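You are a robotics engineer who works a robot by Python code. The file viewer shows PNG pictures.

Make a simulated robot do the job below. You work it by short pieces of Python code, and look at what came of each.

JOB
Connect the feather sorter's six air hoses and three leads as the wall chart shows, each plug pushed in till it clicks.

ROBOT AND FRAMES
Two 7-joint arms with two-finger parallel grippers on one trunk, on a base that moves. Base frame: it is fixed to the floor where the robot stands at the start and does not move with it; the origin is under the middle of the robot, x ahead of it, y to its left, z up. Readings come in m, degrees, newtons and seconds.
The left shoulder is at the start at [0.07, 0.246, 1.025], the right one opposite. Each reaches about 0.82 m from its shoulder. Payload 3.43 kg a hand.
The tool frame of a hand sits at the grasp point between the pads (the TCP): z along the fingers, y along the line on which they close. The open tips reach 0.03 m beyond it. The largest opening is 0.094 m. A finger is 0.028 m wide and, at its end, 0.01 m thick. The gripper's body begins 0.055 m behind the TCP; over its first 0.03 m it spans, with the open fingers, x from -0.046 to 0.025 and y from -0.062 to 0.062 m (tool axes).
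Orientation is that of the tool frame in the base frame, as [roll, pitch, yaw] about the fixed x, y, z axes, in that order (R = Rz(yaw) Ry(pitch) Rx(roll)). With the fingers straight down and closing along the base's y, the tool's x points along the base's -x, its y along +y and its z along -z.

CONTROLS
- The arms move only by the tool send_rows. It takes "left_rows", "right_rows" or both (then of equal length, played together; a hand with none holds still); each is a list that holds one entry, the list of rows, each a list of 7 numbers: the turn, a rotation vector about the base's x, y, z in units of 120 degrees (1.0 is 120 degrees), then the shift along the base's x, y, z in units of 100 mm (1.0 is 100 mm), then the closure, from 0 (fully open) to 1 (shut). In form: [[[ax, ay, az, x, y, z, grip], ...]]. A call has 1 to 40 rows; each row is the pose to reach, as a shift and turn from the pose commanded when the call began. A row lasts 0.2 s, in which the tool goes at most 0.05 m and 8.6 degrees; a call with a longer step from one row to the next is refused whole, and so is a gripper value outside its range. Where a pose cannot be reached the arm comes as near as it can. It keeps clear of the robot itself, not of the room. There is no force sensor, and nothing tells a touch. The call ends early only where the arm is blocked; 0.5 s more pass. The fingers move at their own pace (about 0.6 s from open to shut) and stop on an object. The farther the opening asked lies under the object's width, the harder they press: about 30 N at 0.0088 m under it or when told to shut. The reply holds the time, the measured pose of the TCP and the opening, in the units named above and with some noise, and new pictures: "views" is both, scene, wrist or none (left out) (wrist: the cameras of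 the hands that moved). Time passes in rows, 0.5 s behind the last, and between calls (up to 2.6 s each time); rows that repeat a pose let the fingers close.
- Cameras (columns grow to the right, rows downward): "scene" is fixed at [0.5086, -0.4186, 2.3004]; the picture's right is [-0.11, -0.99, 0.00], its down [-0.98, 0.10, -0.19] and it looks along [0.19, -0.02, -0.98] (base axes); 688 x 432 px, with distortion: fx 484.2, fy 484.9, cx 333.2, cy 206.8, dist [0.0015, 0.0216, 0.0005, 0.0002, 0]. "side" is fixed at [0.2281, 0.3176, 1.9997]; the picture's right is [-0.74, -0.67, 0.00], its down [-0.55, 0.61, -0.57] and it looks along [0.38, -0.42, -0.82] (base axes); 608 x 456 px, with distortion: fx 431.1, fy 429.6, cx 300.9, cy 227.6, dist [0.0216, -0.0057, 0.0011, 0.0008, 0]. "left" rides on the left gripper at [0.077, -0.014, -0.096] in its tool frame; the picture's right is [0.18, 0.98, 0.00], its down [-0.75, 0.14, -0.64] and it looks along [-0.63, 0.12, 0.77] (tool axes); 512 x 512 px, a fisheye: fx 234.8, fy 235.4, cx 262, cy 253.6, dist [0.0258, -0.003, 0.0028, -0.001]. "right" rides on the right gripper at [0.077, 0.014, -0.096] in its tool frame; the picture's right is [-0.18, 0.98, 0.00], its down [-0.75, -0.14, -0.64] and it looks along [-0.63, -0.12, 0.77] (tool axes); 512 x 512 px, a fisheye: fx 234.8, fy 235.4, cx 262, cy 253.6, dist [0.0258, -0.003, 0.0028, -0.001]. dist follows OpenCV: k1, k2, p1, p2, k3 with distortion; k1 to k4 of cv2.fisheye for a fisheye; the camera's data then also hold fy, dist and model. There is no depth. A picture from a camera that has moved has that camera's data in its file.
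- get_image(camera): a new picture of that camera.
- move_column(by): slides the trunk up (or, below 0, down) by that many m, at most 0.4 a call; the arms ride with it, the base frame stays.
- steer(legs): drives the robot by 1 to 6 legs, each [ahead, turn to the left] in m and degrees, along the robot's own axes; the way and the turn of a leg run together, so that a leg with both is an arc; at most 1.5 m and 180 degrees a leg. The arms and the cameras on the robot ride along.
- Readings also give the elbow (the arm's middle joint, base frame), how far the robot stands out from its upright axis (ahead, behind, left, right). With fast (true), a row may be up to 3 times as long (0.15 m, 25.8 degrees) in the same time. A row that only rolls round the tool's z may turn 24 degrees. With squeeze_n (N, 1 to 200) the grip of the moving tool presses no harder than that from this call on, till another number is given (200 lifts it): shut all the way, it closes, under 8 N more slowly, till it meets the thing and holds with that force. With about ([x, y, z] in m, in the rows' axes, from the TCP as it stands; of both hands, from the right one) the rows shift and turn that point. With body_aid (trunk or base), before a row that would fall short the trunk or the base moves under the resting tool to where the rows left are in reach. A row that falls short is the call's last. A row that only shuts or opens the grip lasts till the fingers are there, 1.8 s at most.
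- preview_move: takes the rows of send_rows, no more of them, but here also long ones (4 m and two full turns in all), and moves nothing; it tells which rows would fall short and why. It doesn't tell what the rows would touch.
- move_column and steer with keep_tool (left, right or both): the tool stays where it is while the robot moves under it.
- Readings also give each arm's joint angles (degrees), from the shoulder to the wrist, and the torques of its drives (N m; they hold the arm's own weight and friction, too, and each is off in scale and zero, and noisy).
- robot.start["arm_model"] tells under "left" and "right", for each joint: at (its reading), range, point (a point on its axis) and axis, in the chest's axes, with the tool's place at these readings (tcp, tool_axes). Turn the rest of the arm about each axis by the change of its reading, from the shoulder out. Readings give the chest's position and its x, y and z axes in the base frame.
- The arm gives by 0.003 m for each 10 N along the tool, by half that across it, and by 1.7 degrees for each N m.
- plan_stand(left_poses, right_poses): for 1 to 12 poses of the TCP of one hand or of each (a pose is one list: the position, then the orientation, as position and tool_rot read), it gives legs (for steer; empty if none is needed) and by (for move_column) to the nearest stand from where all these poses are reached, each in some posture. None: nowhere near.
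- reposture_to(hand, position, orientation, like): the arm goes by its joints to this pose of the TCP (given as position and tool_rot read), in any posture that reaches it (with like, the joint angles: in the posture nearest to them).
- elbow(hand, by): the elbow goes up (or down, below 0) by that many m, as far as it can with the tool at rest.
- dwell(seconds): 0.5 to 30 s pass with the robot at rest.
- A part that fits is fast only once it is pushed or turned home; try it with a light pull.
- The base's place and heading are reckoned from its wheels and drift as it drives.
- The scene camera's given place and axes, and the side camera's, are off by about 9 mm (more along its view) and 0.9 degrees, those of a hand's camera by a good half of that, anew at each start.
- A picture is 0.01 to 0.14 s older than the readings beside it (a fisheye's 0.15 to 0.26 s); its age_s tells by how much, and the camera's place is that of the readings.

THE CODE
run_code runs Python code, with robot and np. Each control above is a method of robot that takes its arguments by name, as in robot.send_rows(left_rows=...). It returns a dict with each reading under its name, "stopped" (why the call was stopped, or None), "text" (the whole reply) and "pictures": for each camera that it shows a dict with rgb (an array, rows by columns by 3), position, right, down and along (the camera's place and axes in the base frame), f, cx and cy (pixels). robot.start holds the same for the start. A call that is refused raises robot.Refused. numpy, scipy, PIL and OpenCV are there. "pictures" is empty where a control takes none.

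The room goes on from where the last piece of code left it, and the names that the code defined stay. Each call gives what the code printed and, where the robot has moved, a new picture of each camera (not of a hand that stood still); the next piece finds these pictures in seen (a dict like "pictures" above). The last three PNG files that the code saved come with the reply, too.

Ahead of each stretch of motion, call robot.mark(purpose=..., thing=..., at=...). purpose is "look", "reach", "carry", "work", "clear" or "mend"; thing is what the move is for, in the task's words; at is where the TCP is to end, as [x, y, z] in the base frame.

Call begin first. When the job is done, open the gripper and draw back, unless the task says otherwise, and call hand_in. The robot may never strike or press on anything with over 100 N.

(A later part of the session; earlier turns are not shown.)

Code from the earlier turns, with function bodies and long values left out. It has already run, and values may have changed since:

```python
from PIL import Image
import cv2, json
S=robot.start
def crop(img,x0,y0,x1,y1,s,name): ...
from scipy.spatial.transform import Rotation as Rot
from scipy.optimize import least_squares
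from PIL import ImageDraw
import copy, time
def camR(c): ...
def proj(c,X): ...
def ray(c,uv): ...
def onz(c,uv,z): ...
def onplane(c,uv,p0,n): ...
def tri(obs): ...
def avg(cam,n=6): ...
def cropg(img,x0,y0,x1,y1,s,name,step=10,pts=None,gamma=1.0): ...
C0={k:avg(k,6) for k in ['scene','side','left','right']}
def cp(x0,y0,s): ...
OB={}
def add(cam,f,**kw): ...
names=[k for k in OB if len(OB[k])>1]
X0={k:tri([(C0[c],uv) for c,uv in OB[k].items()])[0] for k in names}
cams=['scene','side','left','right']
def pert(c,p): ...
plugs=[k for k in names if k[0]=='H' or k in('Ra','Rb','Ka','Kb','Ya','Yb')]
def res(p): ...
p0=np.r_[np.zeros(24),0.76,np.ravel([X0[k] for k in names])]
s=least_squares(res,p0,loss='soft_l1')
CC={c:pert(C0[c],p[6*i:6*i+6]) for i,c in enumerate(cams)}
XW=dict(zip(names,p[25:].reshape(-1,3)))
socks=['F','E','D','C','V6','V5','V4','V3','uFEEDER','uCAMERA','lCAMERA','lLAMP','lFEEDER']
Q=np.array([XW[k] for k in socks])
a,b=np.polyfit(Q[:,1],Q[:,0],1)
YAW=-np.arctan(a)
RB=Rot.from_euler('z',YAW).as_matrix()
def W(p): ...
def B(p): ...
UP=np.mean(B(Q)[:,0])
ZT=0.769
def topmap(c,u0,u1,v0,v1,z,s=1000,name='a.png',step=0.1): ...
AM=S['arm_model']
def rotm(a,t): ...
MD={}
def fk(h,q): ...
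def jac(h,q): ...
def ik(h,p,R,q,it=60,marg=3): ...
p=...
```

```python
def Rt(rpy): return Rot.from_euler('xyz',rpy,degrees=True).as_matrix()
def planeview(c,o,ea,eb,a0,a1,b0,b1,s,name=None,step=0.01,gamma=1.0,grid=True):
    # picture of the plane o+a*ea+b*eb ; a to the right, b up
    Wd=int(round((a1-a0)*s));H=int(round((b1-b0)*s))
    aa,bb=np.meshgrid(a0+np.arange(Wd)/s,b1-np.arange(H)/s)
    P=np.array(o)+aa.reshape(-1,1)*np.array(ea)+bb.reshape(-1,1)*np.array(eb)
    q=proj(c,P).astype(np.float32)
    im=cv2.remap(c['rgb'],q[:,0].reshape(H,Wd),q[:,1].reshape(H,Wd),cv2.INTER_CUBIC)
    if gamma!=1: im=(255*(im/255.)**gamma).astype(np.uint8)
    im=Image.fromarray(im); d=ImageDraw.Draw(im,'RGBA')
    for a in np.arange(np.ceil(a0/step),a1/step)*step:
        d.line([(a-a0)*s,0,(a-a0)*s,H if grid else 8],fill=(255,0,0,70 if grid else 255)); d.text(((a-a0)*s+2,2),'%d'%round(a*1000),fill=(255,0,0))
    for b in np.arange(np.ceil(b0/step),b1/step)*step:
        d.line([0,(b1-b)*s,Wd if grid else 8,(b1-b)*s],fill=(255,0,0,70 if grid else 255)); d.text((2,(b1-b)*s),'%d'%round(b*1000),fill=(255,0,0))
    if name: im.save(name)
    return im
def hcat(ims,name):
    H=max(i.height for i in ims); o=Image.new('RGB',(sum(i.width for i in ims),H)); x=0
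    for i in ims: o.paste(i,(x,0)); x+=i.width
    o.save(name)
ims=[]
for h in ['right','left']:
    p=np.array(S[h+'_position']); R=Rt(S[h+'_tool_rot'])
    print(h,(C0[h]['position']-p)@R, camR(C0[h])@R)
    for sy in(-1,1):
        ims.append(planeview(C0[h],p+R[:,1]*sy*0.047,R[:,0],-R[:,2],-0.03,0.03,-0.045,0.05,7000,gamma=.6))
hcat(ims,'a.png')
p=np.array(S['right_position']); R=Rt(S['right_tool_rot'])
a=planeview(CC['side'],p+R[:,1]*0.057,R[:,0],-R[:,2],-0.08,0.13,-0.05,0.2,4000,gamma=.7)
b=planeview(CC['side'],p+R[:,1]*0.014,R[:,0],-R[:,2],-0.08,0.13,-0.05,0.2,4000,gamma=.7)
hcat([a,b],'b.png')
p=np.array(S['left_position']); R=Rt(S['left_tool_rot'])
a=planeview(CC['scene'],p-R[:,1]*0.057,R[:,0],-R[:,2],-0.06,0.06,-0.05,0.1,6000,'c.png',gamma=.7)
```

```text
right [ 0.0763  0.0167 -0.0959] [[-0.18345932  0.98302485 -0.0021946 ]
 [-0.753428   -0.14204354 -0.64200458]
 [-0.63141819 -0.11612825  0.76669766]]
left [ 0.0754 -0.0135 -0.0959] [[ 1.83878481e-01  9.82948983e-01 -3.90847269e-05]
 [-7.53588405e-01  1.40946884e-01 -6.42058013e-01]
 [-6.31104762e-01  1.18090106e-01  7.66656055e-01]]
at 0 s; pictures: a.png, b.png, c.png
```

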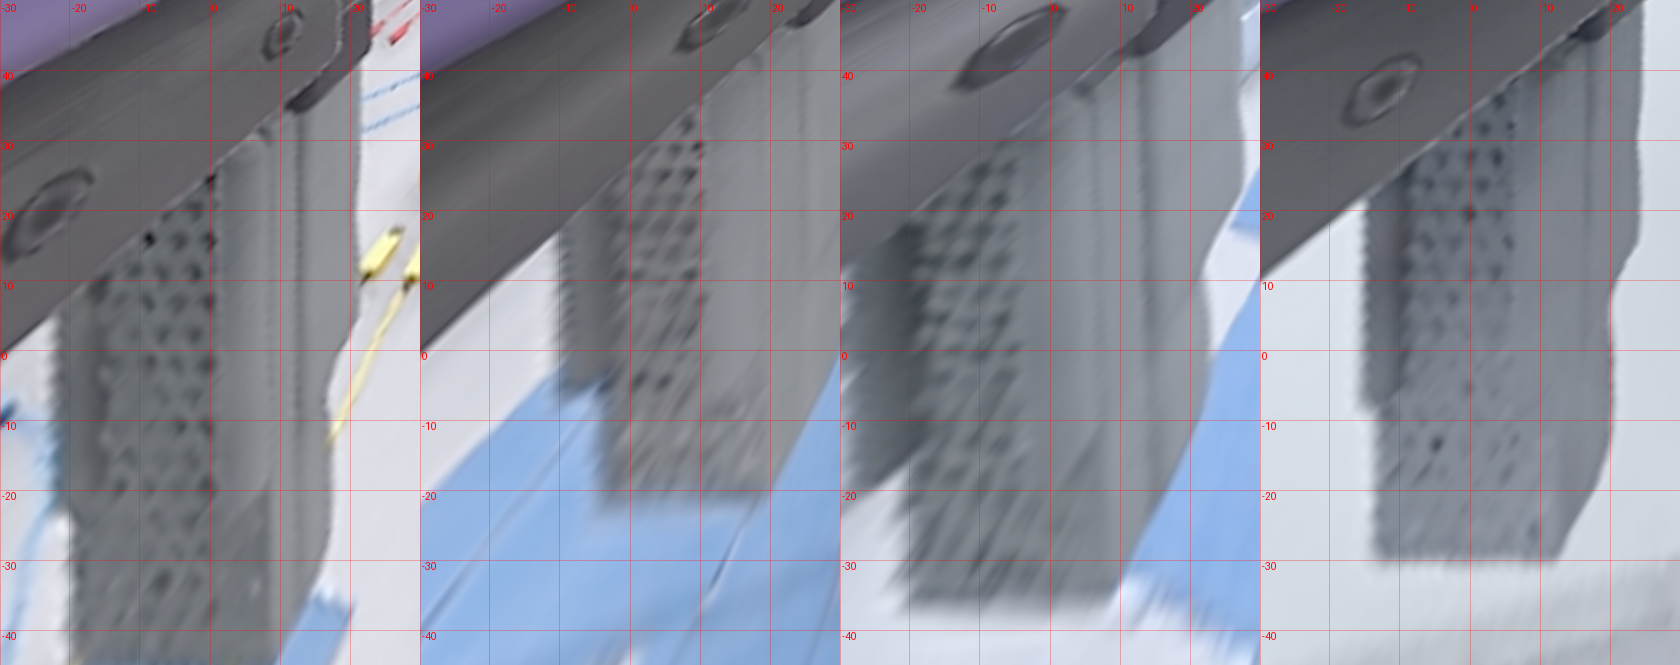

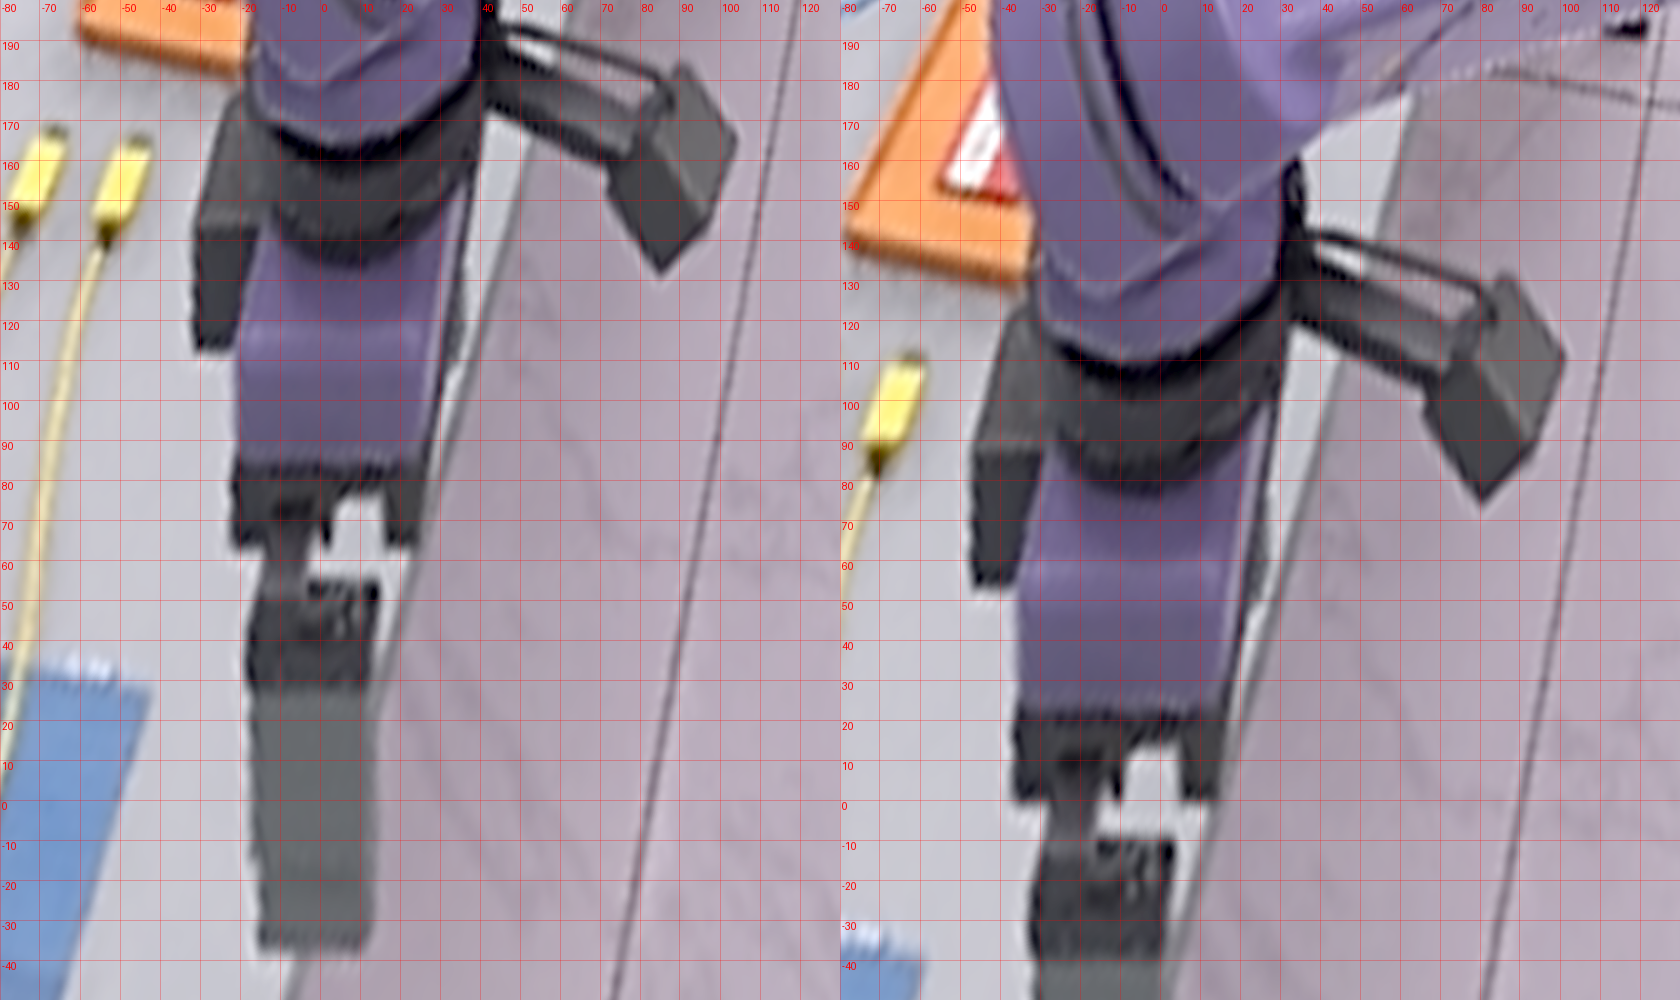

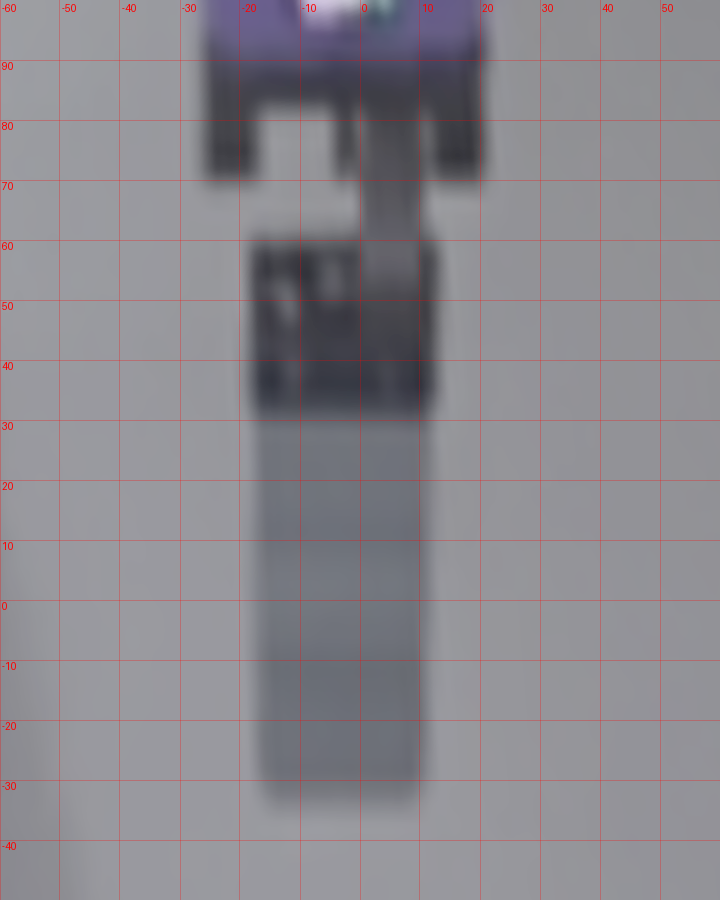

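```python
def Rz(a): return Rot.from_euler('z',a,degrees=True).as_matrix()
def toolR(psi,th=40):   # bench frame
    t=np.radians(th); z=np.array([np.sin(t),0,-np.cos(t)]); x=np.array([-np.cos(t),0,-np.sin(t)])
    return Rz(psi)@np.stack([x,np.cross(z,x),z],1)
rng=np.random.default_rng(0)
def sols(h,pB,RBn,base,hd,cz,n=30):
    Rb=Rz(hd); p=(np.array(pB)-[base[0],base[1],cz])@Rb; R=Rb.T@RBn
    out=[]
    lim=MD[h]['lim']
    if np.linalg.norm(p-0.19*R[:,2]-MD[h]['pt'][1])>0.63: return out
    for i in range(n):
        q,ok=ik(h,p,R,rng.uniform(lim[:,0],lim[:,1]),40)
        if ok:
            el=Rb@fk(h,q)[2][3]+[base[0],base[1],cz]
            out.append((np.degrees(q),el,np.degrees(np.minimum(q-lim[:,0],lim[:,1]-q).min())))
    return out
def gp(P,psi,th=40):  # tcp for plug centre P
    R=toolR(psi,th); return np.array(P)-R@np.array([0.004,0,0.028]),R
np.set_printoptions(suppress=True,linewidth=180,precision=4)
tests=[('lCAM',[0.89,0.511,0.817],0,(0.1,0.2)),('uFEED',[0.89,0.511,0.935],0,(0.1,0.2)),('V1',[0.89,0.188,0.817],0,(0.1,-0.05)),('V6',[0.89,-0.215,0.817],0,(0.1,-0.45)),('V6',[0.89,-0.215,0.817],0,(0.1,-0.15)),
('H0',[0.686,0.487,0.776],100,(0.1,0.0)),('H1',[0.625,0.375,0.776],195,(0.1,0.0)),('Y',[0.758,-0.50,0.776],-90,(0.1,-0.45)),('H5',[0.624,-0.895,0.776],152,(0.15,-1.3)),('Rb',[1.0,-0.733,0.776],98,(0.2,-0.95)),('H3',[0.993,-0.519,0.776],42,(0.12,-0.75))]
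t0=time.time()
for nm,P,psi,base in tests:
    p,R=gp(P,psi); o=sols('right',p,R,base,90,1.08,25)
    o=[x for x in o if x[1][2]>0.98]; o.sort(key=lambda x:-x[2])
    print(nm,len(o))
    for x in o[:4]: print('   ',np.round(x[0]),np.round(x[1],2),round(x[2]))
print(time.time()-t0)
r=robot.preview_move(right_rows=[[[0,0,0,1,0,-1,0],[0,0.2,0,2,0,-3,0]]]); print(r)
```

```text
lCAM 17
    [  79.  107.   83.   91.   29.   78. -113.] [0.63 0.21 1.09] 40
    [  43.  108.  108.   91.   40.   68. -103.] [0.63 0.23 1.13] 39
    [132.  32. -51.  91. -42.  -7.  85.] [0.52 0.46 1.22] 38
    [  39.  108.  111.   91.   41.   67. -102.] [0.63 0.24 1.14] 36
uFEED 13
    [ 82. 110.  99.  93. -97. -96. 105.] [0.63 0.2  1.1 ] 37
    [  89.  110.   94.   93.   22.   99. -135.] [0.63 0.2  1.08] 37
    [124.  13. -72.  93.  67. -30.   1.] [0.44 0.5  1.23] 36
    [123.  13. -73.  93.  70. -31.   0.] [0.44 0.51 1.22] 36
V1 13
    [136.  33. -59. 100. -25.   4.  59.] [0.53 0.19 1.23] 34
    [139.  35. -59. 100.  16.   4.  15.] [0.53 0.18 1.24] 31
    [139.  35. -59. 100.  18.   4.  13.] [0.53 0.18 1.24] 31
    [141.  36. -59. 100.  37.   5.  -8.] [0.54 0.17 1.24] 29
V6 12
    [108.  20. -67. 100. -77.  30. 122.] [ 0.47 -0.13  1.15] 43
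    [107.  20. -68. 100. -77.  31. 123.] [ 0.47 -0.13  1.15] 43
    [103.  18. -70. 100. 122. -35. -37.] [ 0.46 -0.12  1.13] 41
    [134.  32. -60. 100. -46.   6.  81.] [ 0.52 -0.2   1.23] 36
V6 9
    [ 69.  49. -68. 102. -63.  85.  84.] [0.58 0.07 1.01] 42
    [-50. 124.  88. 102. 139. -56. -82.] [0.6  0.02 1.17] 16
    [ 20. 137.  64. 102. -60.  15.  37.] [ 0.56 -0.16  1.26] 10
    [ 82.  52. -72. 102. 160. -79. -55.] [0.59 0.07 1.05] 4
H0 14
    [ 69.  99.  86.  91. -54. -34. -27.] [0.64 0.05 1.08] 48
    [ 72.  99.  83.  91. -55. -34. -27.] [0.64 0.05 1.08] 48
    [ 94. 100.  65.  91. -60. -37. -23.] [0.64 0.05 1.07] 47
    [114. 102.  50.  91. -65. -42. -20.] [0.63 0.04 1.05] 45
H1 13
    [118.  82.  33.  68. 103. 109.  13.] [0.63 0.13 1.08] 52
    [  61.   85.   98.   68.  -14. -115.  -90.] [0.63 0.12 1.06] 49
    [ 129.   77.   14.   68.   -1. -105. -103.] [0.63 0.14 1.1 ] 41
    [ 130.   59.  -11.   68.   23.  -97. -121.] [0.6  0.2  1.15] 40
Y 14
    [103.  37. -68. 104.  50. -42.  86.] [ 0.54 -0.17  1.12] 40
    [  72.   27.  -70.  104. -123.   68. -142.] [ 0.5  -0.15  0.99] 30
    [ -3. 129.  94. 104. 104.  55. -49.] [ 0.59 -0.37  1.24] 18
    [ 31. 129.  81. 104.  76.  76. -50.] [ 0.59 -0.47  1.22] 18
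H5 11
    [ 98. 103.  62.  96. 109.  72.  74.] [ 0.68 -1.27  1.06] 44
    [ 62. 101.  92.  96. 121.  65.  70.] [ 0.69 -1.25  1.09] 43
    [ 38. 102. 111.  96. 129.  62.  67.] [ 0.69 -1.24  1.11] 35
    [ 141.   42.  -36.   96.   60.  -66. -129.] [ 0.6  -1.08  1.22] 29
Rb 13
    [ 106.   68.  -61.   51.  121. -101.  -97.] [ 0.72 -0.79  1.09] 43
    [  7. 104.  89.  51.  59. -77. -97.] [ 0.73 -0.89  1.12] 43
    [ 28. 105.  79.  51.  46. -73. -93.] [ 0.73 -0.91  1.12] 42
    [ 39. 106.  74.  51.  38. -72. -91.] [ 0.73 -0.92  1.11] 41
H3 12
    [ 84.  45. -68.  70. -70.  73.  74.] [ 0.59 -0.5   1.05] 68
    [ 95.  49. -65.  70. -77.  65.  72.] [ 0.6  -0.51  1.08] 68
    [ 69.  42. -72.  70. -60.  81.  79.] [ 0.58 -0.5   1.  ] 65
    [110.  53. -63.  70. 125. -56. -80.] [ 0.61 -0.53  1.12] 39
6.63418173789978
{'stopped': None, 'text': 'every row is in reach', 'every row is in reach': '', 'pictures': {}}
at 0 s; pictures: scene, side
```

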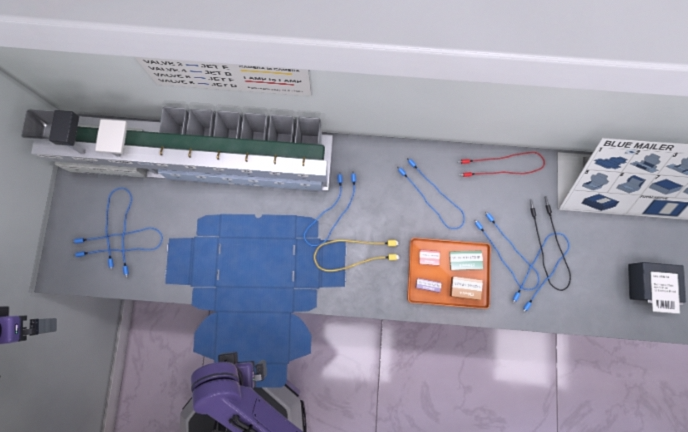

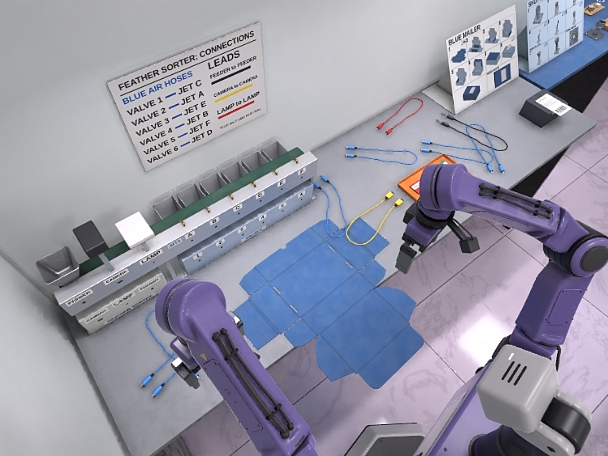

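```python
fr=cp(200,0,7); fl=cp(130,0,5)
print(tri([(CC['right'],fr(593,436)),(CC['left'],fl(340,153))]), tri([(CC['right'],fr(860,413)),(CC['left'],fl(535,164))]))
for z in(0.15,0.2,0.25):
    print(z,onz(CC['right'],[fr(455,75),fr(880,44)],z))
print('floor seen by side cam',B(onz(CC['side'],[(607,455),(607,300),(607,150),(500,455)],0)))
print('floor seen by scene cam',B(onz(CC['scene'],[(687,431),(400,431),(110,431)],0)))
print('floor right cam',B(onz(CC['right'],[(100,30),(30,100),(180,0),(395,20)],0)))
print('wall foot',B(onz(CC['left'],[fl(1150,0),fl(850,660),fl(1195,25),fl(870,710)],0)))
print('wall at bench',B(onz(CC['scene'],[(28,291),(52,163),(34,291)],ZT)))
fs=cp(300,150,4)
print('mailer lid corners',B(tri([(CC['side'],fs(305,955)),(CC['right'],fr(880,528))])[0]),B(tri([(CC['side'],fs(497,770)),(CC['right'],fr(232,548))])[0]))
topmap(CC['right'],-0.8,0.7,-1.6,0.7,0,600,'a.png')
# lamp / camera unit / hopper
f8=cp(40,220,8); f6=cp(15,95,6)
print('lamp',B(tri([(CC['side'],f8(720,222)),(CC['scene'],f6(483,332))])[0]),B(tri([(CC['side'],f8(911,112)),(CC['scene'],f6(641,348))])[0]))
print('cam unit',B(tri([(CC['side'],f8(368,256)),(CC['scene'],f6(207,268))])[0]),B(tri([(CC['side'],f8(515,175)),(CC['scene'],f6(316,275))])[0]))
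print('hopper',B(tri([(CC['side'],f8(50,514)),(CC['scene'],f6(42,252))])[0]))
```

```text
(array([ 0.1981, -0.0838,  0.2312]), [array([ 0. , -0.1]), array([-0. ,  0.1])]) (array([0.1965, 0.0821, 0.2273]), [array([ 0.1, -0.5]), array([-0.3,  0.5])])
0.15 [[-0.0747 -0.118   0.15  ]
 [-0.0723  0.153   0.15  ]]
0.2 [[-0.0591 -0.121   0.2   ]
 [-0.0568  0.1385  0.2   ]]
0.25 [[-0.0435 -0.1241  0.25  ]
 [-0.0413  0.124   0.25  ]]
floor seen by side cam [[-0.3954 -0.799  -0.    ]
 [-0.0167 -1.4425  0.    ]
 [ 0.5612 -2.4115  0.    ]
 [-0.1349 -0.4502  0.    ]]
floor seen by scene cam [[ 0.1285 -1.9351  0.    ]
 [ 0.018  -0.6762  0.    ]
 [-0.0807  0.6049  0.    ]]
floor right cam [[-0.1622 -1.0409  0.    ]
 [ 0.0808 -1.7405  0.    ]
 [-0.2053 -0.5528  0.    ]
 [-0.1636  0.5606  0.    ]]
wall foot [[-0.3324  0.5776  0.    ]
 [ 0.5312  0.5942  0.    ]
 [-0.3344  0.6323  0.    ]
 [ 0.576   0.6399  0.    ]]
wall at bench [[0.5186 0.6146 0.769 ]
 [0.93   0.6185 0.769 ]
 [0.52   0.5963 0.769 ]]
mailer lid corners [0.2891 0.0008 0.7758] [ 0.3017 -0.2007  0.7702]
lamp [0.9118 0.344  1.0383] [0.912  0.2743 1.0379]
cam unit [0.9138 0.4328 1.1021] [0.9147 0.3864 1.1021]
hopper [0.9344 0.549  1.0382]
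at 0 s; pictures: a.png
```

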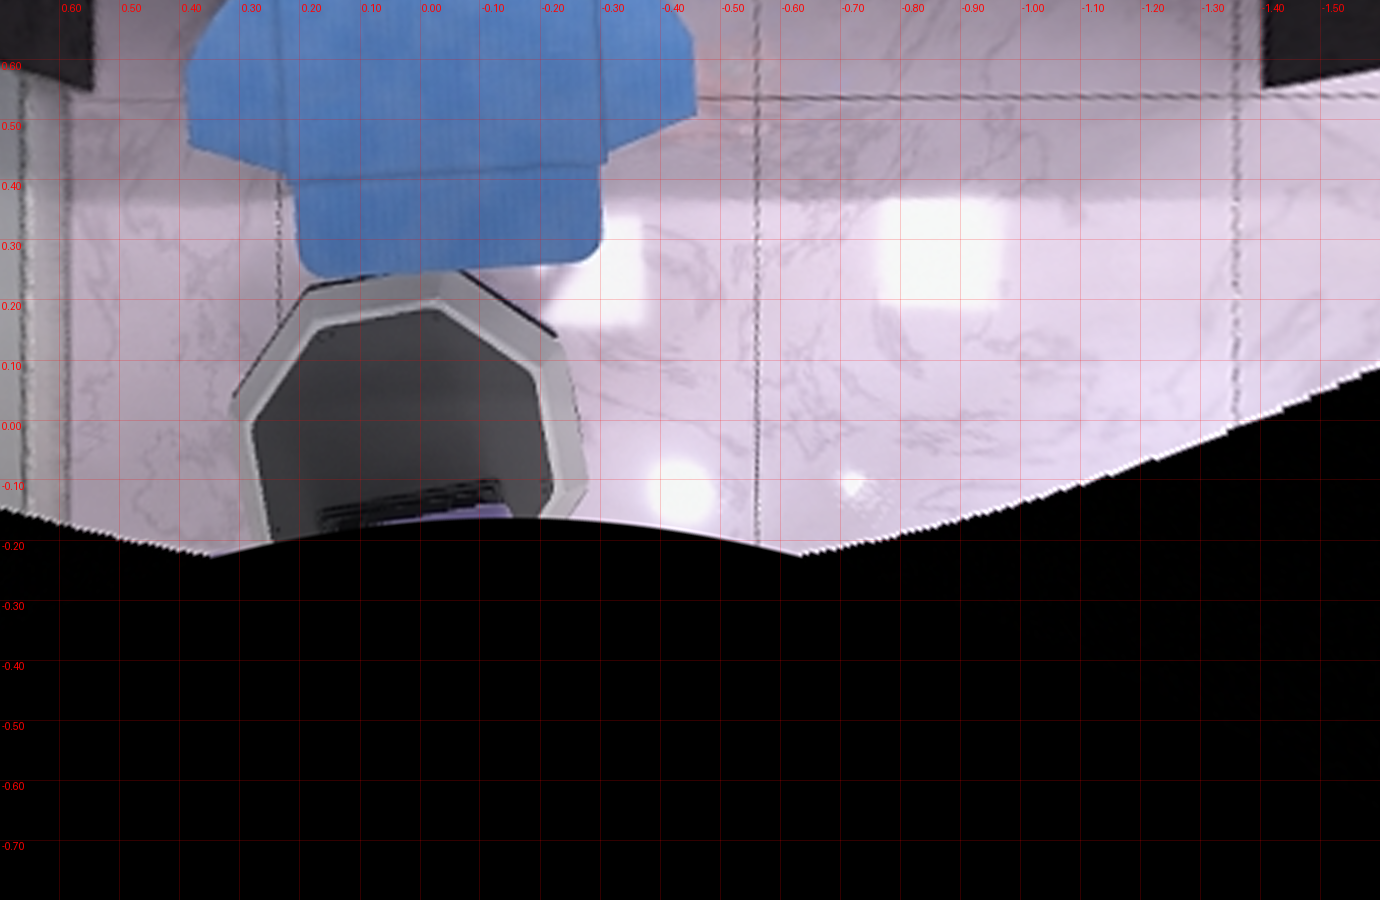

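```python
for x in(0.10,0.12,0.14):
    print(x,onplane(CC['side'],[fs(765,850),fs(690,925),fs(620,965),fs(480,1175),fs(520,1190)],[x,0,0],np.array([1.,0,0])).round(3).tolist())
from scipy.spatial.transform import Slerp
ST={'last':S,'grip':{'left':0.,'right':0.}}
LOG=[]
def meas(h,r=None):
    r=r or ST['last']; return B(r[h+'_position']), RB.T@Rt(r[h+'_tool_rot'])
CMD={h:meas(h) for h in('left','right')}
def basepose(r=None):
    r=r or ST['last']; x,y,hd=r['robot x, y, heading']; return B([x,y,0])[:2], hd-np.degrees(YAW)
def w2g(w): return float(np.clip(1-w/0.094,0,1))
def path(h,wps,vmax=0.04,amax=7.5,start=None,ease=True,smooth=0):
    # wps: list of (p,R,grip[,vmax]); returns per-row poses in the bench frame
    p0,R0=start or CMD[h]; g0=ST['grip'][h]
    P=[p0];Q=[R0];G=[g0];T=[0.]
    for w in wps:
        p,R,g=w[:3]; v=w[3] if len(w)>3 else vmax
        R=Q[-1] if R is None else R; g=G[-1] if g is None else g; p=np.array(p,float)
        a=np.degrees(Rot.from_matrix(R@Q[-1].T).magnitude())
        T.append(T[-1]+max(np.linalg.norm(p-P[-1])/v,a/amax,1e-3)); P.append(p);Q.append(R);G.append(g)
    T=np.array(T);P=np.array(P); tot=T[-1]
    n=max(1,int(np.ceil(tot-1e-6)))
    if ease and tot>2.5:
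        wts=np.r_[0.5,np.ones(n-1),0.5]; ts=np.cumsum(wts)/wts.sum()*tot
    else: ts=np.arange(1,n+1)/n*tot
    ts=np.clip(ts,0,tot)
    sl=Slerp(T,Rot.from_matrix(np.array(Q)))
    out=[]
    for t in ts:
        k=min(smooth,t,tot-t); tt=np.clip(t+np.linspace(-k,k,7),0,tot)
        out.append((np.array([np.interp(tt,T,P[:,i]).mean() for i in range(3)]),sl(tt).mean().as_matrix(),float(np.interp(t,T,G))))
    return out
def torows(h,poses):
    p0,R0=CMD[h]; rows=[]
    for p,R,g in poses:
        rv=RB@Rot.from_matrix(R@R0.T).as_rotvec(degrees=True)/120
        rows.append([float(x) for x in np.r_[rv,W(p-p0)*10,g]])
    return rows
def simq(h,poses,q=None,base=None,hd=None,cz=None):
    r=ST['last']; q=np.radians(r[h+'_joint angles']) if q is None else np.radians(q)
    if base is None: base,hd=basepose()
    cz=cz or r['chest position'][2]; o=np.r_[base,cz]; Rb=Rz(hd); res=[]
    for p,R,g in poses:
        q,ok=ik(h,(p-o)@Rb,Rb.T@R,q); res.append((np.degrees(q),ok,Rb@fk(h,q)[2][3]+o))
    return res
def show(r,hs=('right',)):
    print('t',r['t'],'stopped',r['stopped'],'base',np.round(basepose(r)[0],4),round(basepose(r)[1],2),'cz',r['chest position'][2],'out',r['stands out'])
    for h in hs:
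        p,R=meas(h,r); e=(p-CMD[h][0])*1000
        print(h,'p',np.round(p,4),'err',np.round(e,1),np.round(Rot.from_matrix(R@CMD[h][1].T).as_rotvec(degrees=True),2),'w',r[h+'_grip_width'],'q',r[h+'_joint angles'],'el',np.round(B(r[h+'_elbow']),2),'tq',r[h+'_joint torques'])
def send(quiet=False,**kw):
    hs=[h for h in('left','right') if h in kw]; ps={h:kw.pop(h) for h in hs}
    n=max(len(v) for v in ps.values())
    for h in hs: ps[h]=list(ps[h])+[ps[h][-1]]*(n-len(ps[h]))
    r=robot.send_rows(**{h+'_rows':[torows(h,ps[h])] for h in hs},**kw)
    ST['last']=r; LOG.append(r)
    for h in hs: CMD[h]=(ps[h][-1][0].copy(),ps[h][-1][1].copy()); ST['grip'][h]=ps[h][-1][2]
    if not quiet or r['stopped']: show(r,hs)
    if r['stopped']:
        print(r['text'])
        for h in hs: CMD[h]=meas(h)
    return r
def prev(h,poses):
    t=robot.preview_move(**{h+'_rows':[torows(h,poses)]})['text']; print('preview',len(poses),t); return t.startswith('every row')
def resync():
    for h in CMD: CMD[h]=meas(h)
def drive(legs):
    r=robot.steer(legs=legs); ST['last']=r; LOG.append(r); resync(); show(r); 
    if r['stopped']: print(r['text'])
    return r
def column(by,**kw):
    r=robot.move_column(by=by,**kw); ST['last']=r; LOG.append(r); resync(); show(r); return r
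def mark(purpose,thing,p): robot.mark(purpose=purpose,thing=thing,at=[float(x) for x in W(p)])
pl=path('left',[(B([0.30,0.25,0.95]),None,0)])
prev('left',pl)
for x in simq('left',pl)[::2]: print(np.round(x[0]),x[1],np.round(W(x[2]),2))
```

```text
0.1 [[0.1, -0.278, 0.87], [0.1, -0.253, 0.76], [0.1, -0.297, 0.52], [0.1, -0.086, 0.531], [0.1, -0.026, 0.783]]
0.12 [[0.12, -0.189, 1.037], [0.12, -0.168, 0.944], [0.12, -0.206, 0.74], [0.12, -0.025, 0.749], [0.12, 0.025, 0.963]]
0.14 [[0.14, -0.1, 1.205], [0.14, -0.083, 1.128], [0.14, -0.114, 0.959], [0.14, 0.035, 0.967], [0.14, 0.077, 1.144]]
preview 11 every row is in reach
[ 160.    7.   16.   52.   43. -143.   64.] True [0.19 0.27 1.29]
[ 165.   29.   37.   80.   13. -128.   72.] True [0.16 0.37 1.27]
[ 167.   43.   42.  101.    1. -121.   80.] True [0.14 0.43 1.24]
[ 167.   56.   44.  118.   -8. -118.   87.] True [0.13 0.47 1.19]
[ 167.   68.   42.  133.  -17. -116.   94.] True [0.12 0.5  1.14]
[ 167.   76.   38.  141.  -23. -116.   97.] False [0.11 0.52 1.11]
at 0 s; pictures: scene, side
```

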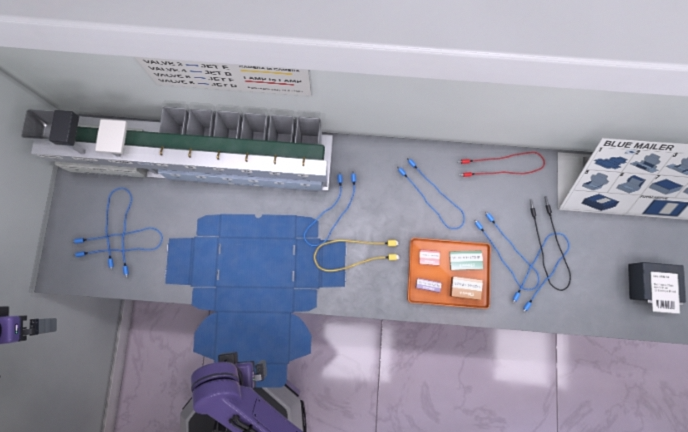

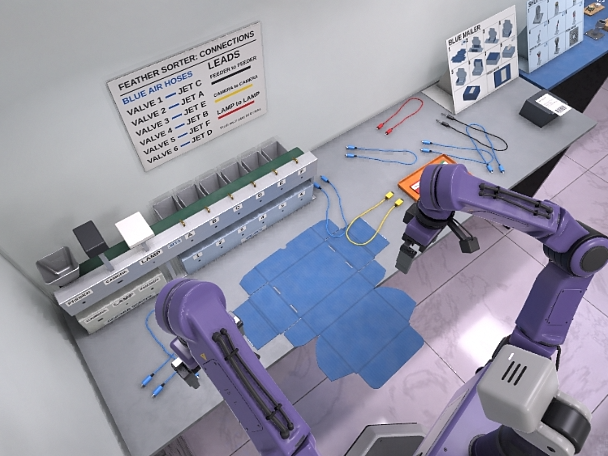

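```python
qL0=np.array(S['left_joint angles']); 
qL,ok=ik('left',np.array([0.29,0.26,-0.2]),Rt([180,0,180]),np.radians([165,5,10,140,54,-30,73])); print(np.degrees(qL).round(),ok)
for s_ in np.linspace(0,1,6):
    p,R,pts,_=fk('left',np.radians(qL0)*(1-s_)+qL*s_); print(np.round(p+[0,0,1.025],2),np.round(pts[3]+[0,0,1.025],2),np.round(pts[5]+[0,0,1.025],2))
base=np.array([0.105,0.02])
seq=[('H0',[0.686,0.487,0.90],100),('H0',[0.686,0.487,0.776],100),('up',[0.72,0.42,0.88],80),('V1',[0.80,0.188,0.83],0),('V1',[0.89,0.188,0.817],0),('up',[0.78,0.22,0.93],20),('up',[0.65,0.33,0.93],150),('H1',[0.606,0.325,0.776],197),('up',[0.65,0.3,0.9],150),('V2',[0.8,0.107,0.83],0),('V2',[0.89,0.107,0.817],0),('up',[0.8,0.107,0.93],0),('A',[0.89,0.188,0.935],0)]
p,R=gp(seq[0][1],100); o=sols('right',p,R,base,90,1.025,60); o=[x for x in o if x[1][2]>1.05 and x[0][5]<0 and x[0][0]>90]; o.sort(key=lambda x:x[0][2])
for x in o: print(np.round(x[0]),x[1].round(2),round(x[2]))
for q0 in (o[0][0],o[len(o)//2][0]):
    q=q0; last=(p,R); print('---')
    for nm,P,psi in seq:
        t=gp(P,psi); ps=path('right',[(t[0],t[1],0)],start=last); rs=simq('right',ps,q,base,90,1.025); q=rs[-1][0]; last=t
        print(nm,np.round(q),all(x[1] for x in rs),rs[-1][2].round(2))
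```

```text
[167.   1.  -3. 141.  10. -36.   5.] False
[0.51 0.23 1.26] [0.22 0.26 1.28] [0.51 0.23 1.45]
[0.51 0.2  1.17] [0.21 0.26 1.28] [0.53 0.22 1.35]
[0.5  0.2  1.07] [0.2  0.26 1.29] [0.53 0.22 1.25]
[0.46 0.21 0.97] [0.19 0.26 1.29] [0.49 0.23 1.16]
[0.4  0.24 0.89] [0.18 0.25 1.3 ] [0.43 0.25 1.07]
[0.32 0.26 0.82] [0.16 0.25 1.3 ] [0.34 0.26 1.01]
[ 102.   -1.  -88.  100.  159. -123.  -64.] [0.37 0.37 1.08] 5
[ 103.   -1.  -88.  100.  158. -122.  -65.] [0.38 0.37 1.09] 6
[ 112.   -0.  -81.  100.  143. -110.  -74.] [0.38 0.36 1.13] 21
[125.   3. -72. 100. 125. -95. -84.] [0.39 0.33 1.18] 26
[132.   6. -67. 100. 115. -87. -88.] [0.41 0.31 1.21] 29
[160.  23. -50. 100.  71. -53. -90.] [0.48 0.19 1.26] 10
[164.  25. -49. 100.  64. -50. -87.] [0.5  0.18 1.26] 6
[165.  26. -48. 100.  61. -49. -87.] [0.5  0.17 1.26] 5
---
H0 [ 102.   -1.  -88.  100.  159. -123.  -64.] True [0.37 0.37 1.08]
H0 [  94.    2.  -75.   99.  161. -109.  -80.] True [0.39 0.38 1.04]
up [ 104.   -1.  -86.  113.  153. -110.  -68.] True [0.37 0.37 1.09]
V1 [ 89.   1. -85. 128. 141. -68. -31.] True [0.39 0.38 1.02]
V1 [ 87.  17. -85. 108. 139. -65. -27.] True [0.46 0.36 1.01]
up [ 100.    0. -101.  130.  137.  -88.  -41.] True [0.38 0.37 1.08]
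up [ 121.   13.  -86.   98.  135. -153. -100.] True [0.45 0.33 1.17]
H1 [  87.    5.  -80.   91.  145. -158. -138.] True [0.41 0.37 1.01]
up [ 116.   16.  -86.  101.  137. -154. -107.] True [0.46 0.33 1.14]
V2 [ 98.  14. -85. 132. 146. -71. -49.] True [0.45 0.36 1.06]
V2 [ 95.  27. -83. 111. 142. -66. -44.] True [0.51 0.33 1.04]
up [ 103.   12. -103.  130.  130.  -79.  -38.] True [0.44 0.36 1.09]
A [ 100.   17. -100.  107.  123.  -72.  -20.] True [0.46 0.35 1.08]
---
H0 [132.   6. -67. 100. 115. -87. -88.] True [0.41 0.31 1.21]
H0 [ 120.   13.  -57.   99.  126.  -80. -103.] True [0.44 0.34 1.15]
up [132.   4. -71. 113. 120. -78. -89.] True [0.4  0.31 1.21]
V1 [123.   7. -76. 128. 128. -36. -62.] True [0.42 0.33 1.18]
V1 [122.  23. -76. 108. 118. -33. -55.] True [0.49 0.31 1.15]
up [135.  -3. -89. 130. 109. -51. -61.] True [0.37 0.3  1.23]
up [ 151.   19.  -72.   98.   85. -114. -114.] True [0.47 0.23 1.25]
H1 [ 124.   22.  -53.   91.   73. -105. -155.] True [0.48 0.32 1.16]
up [ 148.   21.  -75.  101.   85. -112. -122.] True [0.48 0.23 1.24]
V2 [140.  18. -84. 132. 134. -35. -89.] True [0.47 0.26 1.23]
V2 [142.  32. -84. 111. 122. -29. -81.] True [0.53 0.24 1.2 ]
up [148.   5. -95. 130.  94. -32. -59.] True [0.41 0.24 1.27]
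A [137.  14. -87. 107.  84. -35. -30.] True [0.45 0.28 1.22]
at 0 s; pictures: none, as the robot has not moved
```

```python
def rpy(RBn): return [float(x) for x in Rot.from_matrix(RB@RBn).as_euler('xyz',degrees=True)]
def repost(h,p,R,like):
    r=robot.reposture_to(hand=h,position=[float(x) for x in W(p)],orientation=rpy(R),like=[float(x) for x in like])
    ST['last']=r; LOG.append(r); CMD[h]=(np.array(p,float),R.copy()); show(r,(h,))
    if r['stopped']: print(r['text']); CMD[h]=meas(h)
    return r
qt=np.array([163,4,5,138,40,-30,40.]); p,R,_,_=fk('left',np.radians(qt)); print(p,R[:,2])
pt=B(p+[0,0,1.0256])
mark('clear','left arm, tucked in clear of the side wall',pt)
r=repost('left',pt,RB.T@R,qt)
print(r['text'])
if not r['stopped'] and r['stands out'][0]<0.47:
    mark('reach','blue air hose',[0.312,0.39,1.237])
    r=drive([[0.107,0],[0,90+np.degrees(YAW)+0.1]]); print(r['text'])
```

```text
[ 0.3565  0.1649 -0.2001] [ 0.0312 -0.3248 -0.9453]
t 2.9 stopped None base [ 0.0005 -0.0032] 10.39 cz 1.0251 out [0.424, 0.272, 0.315, 0.468]
left p [0.319  0.2278 0.8239] err [-1.4  0.8 -1.6] [-0.34 -0.16  0.04] w 0.0939 q [163.2, 4.1, 4.8, 138.2, 40.7, -29.9, 39.2] el [0.13 0.29 1.29] tq [8.79, 0.4, 1.12, -3.85, 0.19, 0.04, 0.08]
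t: 2.9
left_position: [0.3552, 0.1659, 0.8239]
left_tool_rot: [-167.9, -15.3, -123.4]
left_grip_width: 0.0939
left_joint angles: [163.2, 4.1, 4.8, 138.2, 40.7, -29.9, 39.2]
left_joint torques: [8.79, 0.4, 1.12, -3.85, 0.19, 0.04, 0.08]
left_elbow: [0.1816, 0.2637, 1.2925]
right_position: [0.3703, -0.2069, 1.2369]
right_tool_rot: [-180.0, 0.0, -180.0]
right_grip_width: 0.0941
right_joint angles: [169.6, 33.6, 51.7, 84.3, 29.8, -149.3, 101.6]
right_joint torques: [8.88, -1.4, 4.82, -6.12, 0.04, 0.14, -0.03]
right_elbow: [0.1333, -0.3884, 1.2716]
trunk travel left (down, up): [-0.605, 0.235]
robot x, y, heading: [-0.0001, -0.0032, -0.1]
stands out: [0.424, 0.272, 0.315, 0.468]
chest position: [-0.0, -0.0006, 1.0251]
chest axes: [[1.0, 0.0, -0.0001], [0.0, 1.0, -0.0002], [0.0001, 0.0002, 1.0]]
t 7.6 stopped None base [0.1081 0.0211] 89.39 cz 1.0253 out [0.423, 0.272, 0.315, 0.468]
right p [0.3194 0.3872 1.2366] err [0. 0. 0.] [0. 0. 0.] w 0.0941 q [169.7, 33.7, 51.6, 84.5, 29.7, -149.2, 101.5] el [0.5  0.15 1.27] tq [8.99, -1.79, 4.75, -6.08, 0.06, 0.12, -0.02]
t: 7.6
left_position: [0.0167, 0.3822, 0.8256]
left_tool_rot: [-168.0, -15.0, -44.6]
left_grip_width: 0.0939
left_joint angles: [163.2, 4.0, 4.8, 138.2, 40.7, -30.0, 39.2]
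left_joint torques: [7.79, 0.16, 0.87, -4.47, 0.04, -0.09, 0.1]
left_elbow: [-0.1144, 0.2293, 1.2933]
right_position: [0.3846, 0.3226, 1.2366]
right_tool_rot: [179.9, 0.0, -101.2]
right_grip_width: 0.0941
right_joint angles: [169.7, 33.7, 51.6, 84.5, 29.7, -149.2, 101.5]
right_joint torques: [8.99, -1.79, 4.75, -6.08, 0.06, 0.12, -0.02]
right_elbow: [0.5164, 0.0566, 1.2717]
trunk travel left (down, up): [-0.605, 0.235]
robot x, y, heading: [0.1101, 0.0011, 78.9]
stands out: [0.423, 0.272, 0.315, 0.468]
chest position: [0.1098, 0.0, 1.0253]
chest axes: [[0.1955, 0.9807, 0.0], [-0.9807, 0.1955, 0.0003], [0.0003, 0.0, 1.0]]
at 8 s; pictures: scene, right, left, side
```

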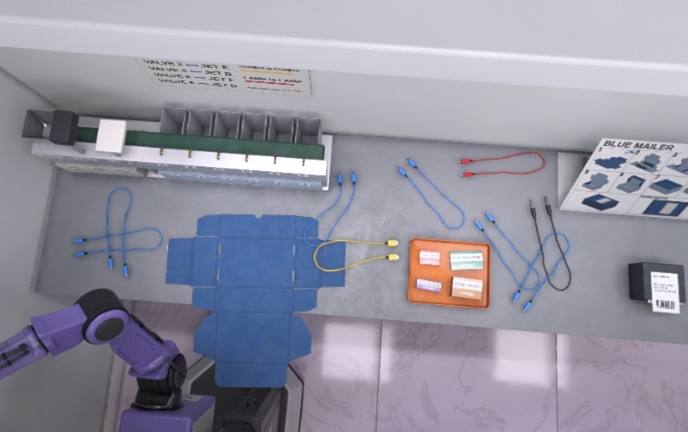

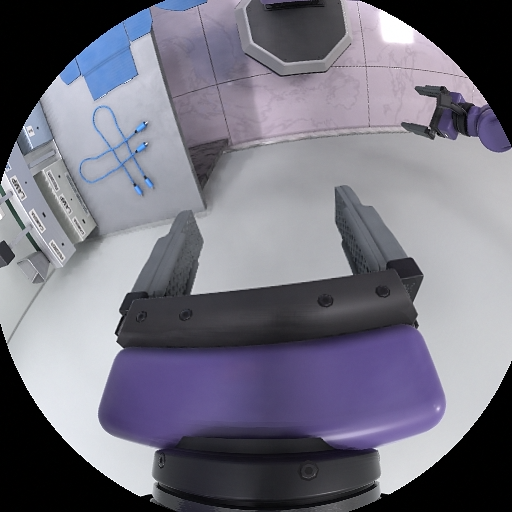

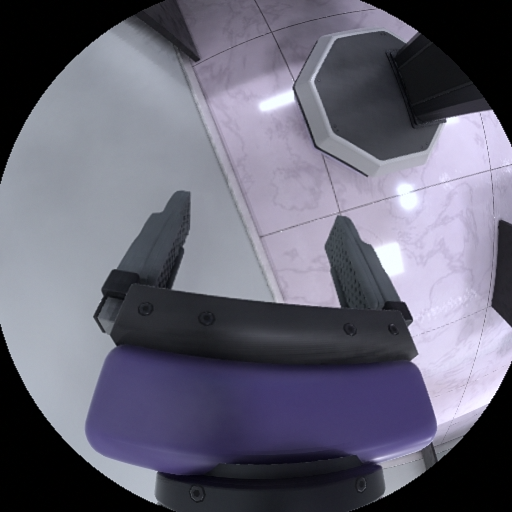

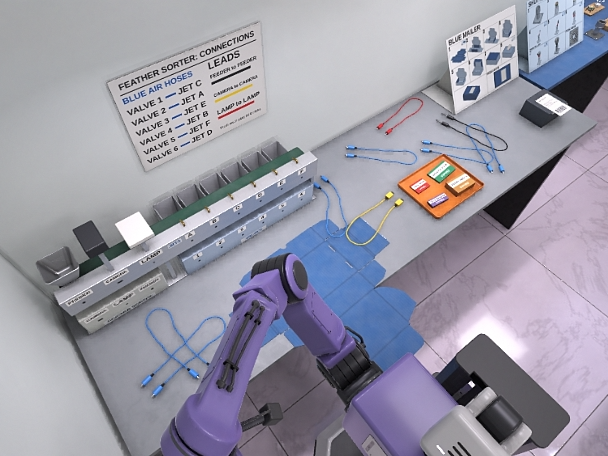

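```python
print(B(onz(seen['left'],[(497,222),(492,290),(505,325)],0)))
for h in('right','left'):
    r=ST['last']; p=np.array(r[h+'_position']); R=Rt(r[h+'_tool_rot']); print(h,(seen[h]['position']-p)@R, (camR(seen[h])@R).round(4).tolist())
V1_=avg('right',4); SIDE0=avg('side',4)
base,hd=basepose()
p,R=gp([0.70,0.41,0.96],100,35)
o=sols('right',p,R,base,hd,1.025,60); o=[x for x in o if x[1][2]>1.05 and x[0][5]<0 and x[0][0]>90]; o.sort(key=lambda x:x[0][2])
for x in o: print(np.round(x[0]),x[1].round(2),round(x[2]))
q0=np.array(ST['last']['right_joint angles'])
def jpath(q0,q1,h='right'):
    base,hd=basepose(); o_=np.r_[base,ST['last']['chest position'][2]]; Rb=Rz(hd)
    for s_ in np.linspace(0,1,7):
        p,R,pts,_=fk(h,np.radians(q0*(1-s_)+q1*s_)); print('tcp',np.round(Rb@p+o_,2),'el',np.round(Rb@pts[3]+o_,2),'wr',np.round(Rb@pts[5]+o_,2))
jpath(q0,o[len(o)//2][0])
ps=path('right',[(p,R,0)]); prev('right',ps)
for x in simq('right',ps)[::2]: print(np.round(x[0]),x[1],np.round(x[2],2))
cropg(V1_['rgb'],0,80,170,300,7,'a.png')
cropg(C0['right']['rgb'],150,170,400,300,7,'b.png',gamma=.6)
```

```text
[[-0.5249 -0.5645  0.    ]
 [-0.9309 -0.5599  0.    ]
 [-1.2936 -0.7591  0.    ]]
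right [ 0.0753  0.0147 -0.0964] [[-0.184, 0.9829, 0.0008], [-0.7535, -0.1405, -0.6423], [-0.6312, -0.1187, 0.7665]]
left [ 0.0756 -0.013  -0.0966] [[0.1832, 0.9831, -0.0008], [-0.7568, 0.1405, -0.6384], [-0.6275, 0.1176, 0.7697]]
[ 133.    2.  -81.  104.  115. -103.  -80.] [0.39 0.3  1.22] 25
[167.  13. -61. 104.  66. -67. -81.] [0.45 0.16 1.29] 3
tcp [0.32 0.39 1.24] el [0.5  0.15 1.27] wr [0.32 0.39 1.43]
tcp [0.32 0.41 1.17] el [0.49 0.16 1.27] wr [0.36 0.46 1.35]
tcp [0.34 0.44 1.11] el [0.48 0.17 1.28] wr [0.42 0.5  1.27]
tcp [0.39 0.46 1.06] el [0.47 0.17 1.28] wr [0.51 0.5  1.2 ]
tcp [0.47 0.48 1.02] el [0.47 0.17 1.28] wr [0.59 0.46 1.16]
tcp [0.58 0.46 0.99] el [0.46 0.17 1.29] wr [0.67 0.39 1.14]
tcp [0.7  0.4  0.99] el [0.45 0.16 1.29] wr [0.72 0.29 1.14]
preview 13 every row is in reach
[ 167.   40.   57.   88.   25. -150.  105.] True [0.52 0.16 1.25]
[ 165.   57.   61.  100.   10. -148.  100.] True [0.58 0.15 1.2 ]
[ 163.   73.   63.  109.   -2. -149.   95.] True [0.63 0.13 1.13]
[ 160.   89.   66.  113.  -14. -149.   84.] True [0.64 0.11 1.05]
[ 161.  102.   64.  113.  -29. -144.   66.] True [0.64 0.09 0.99]
[ 167.  114.   60.  110.  -42. -140.   47.] True [0.63 0.08 0.93]
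[ 167.  119.   61.  104.  -52. -132.   29.] True [0.62 0.07 0.91]
at 8 s; pictures: scene, side, a.png, b.png
```

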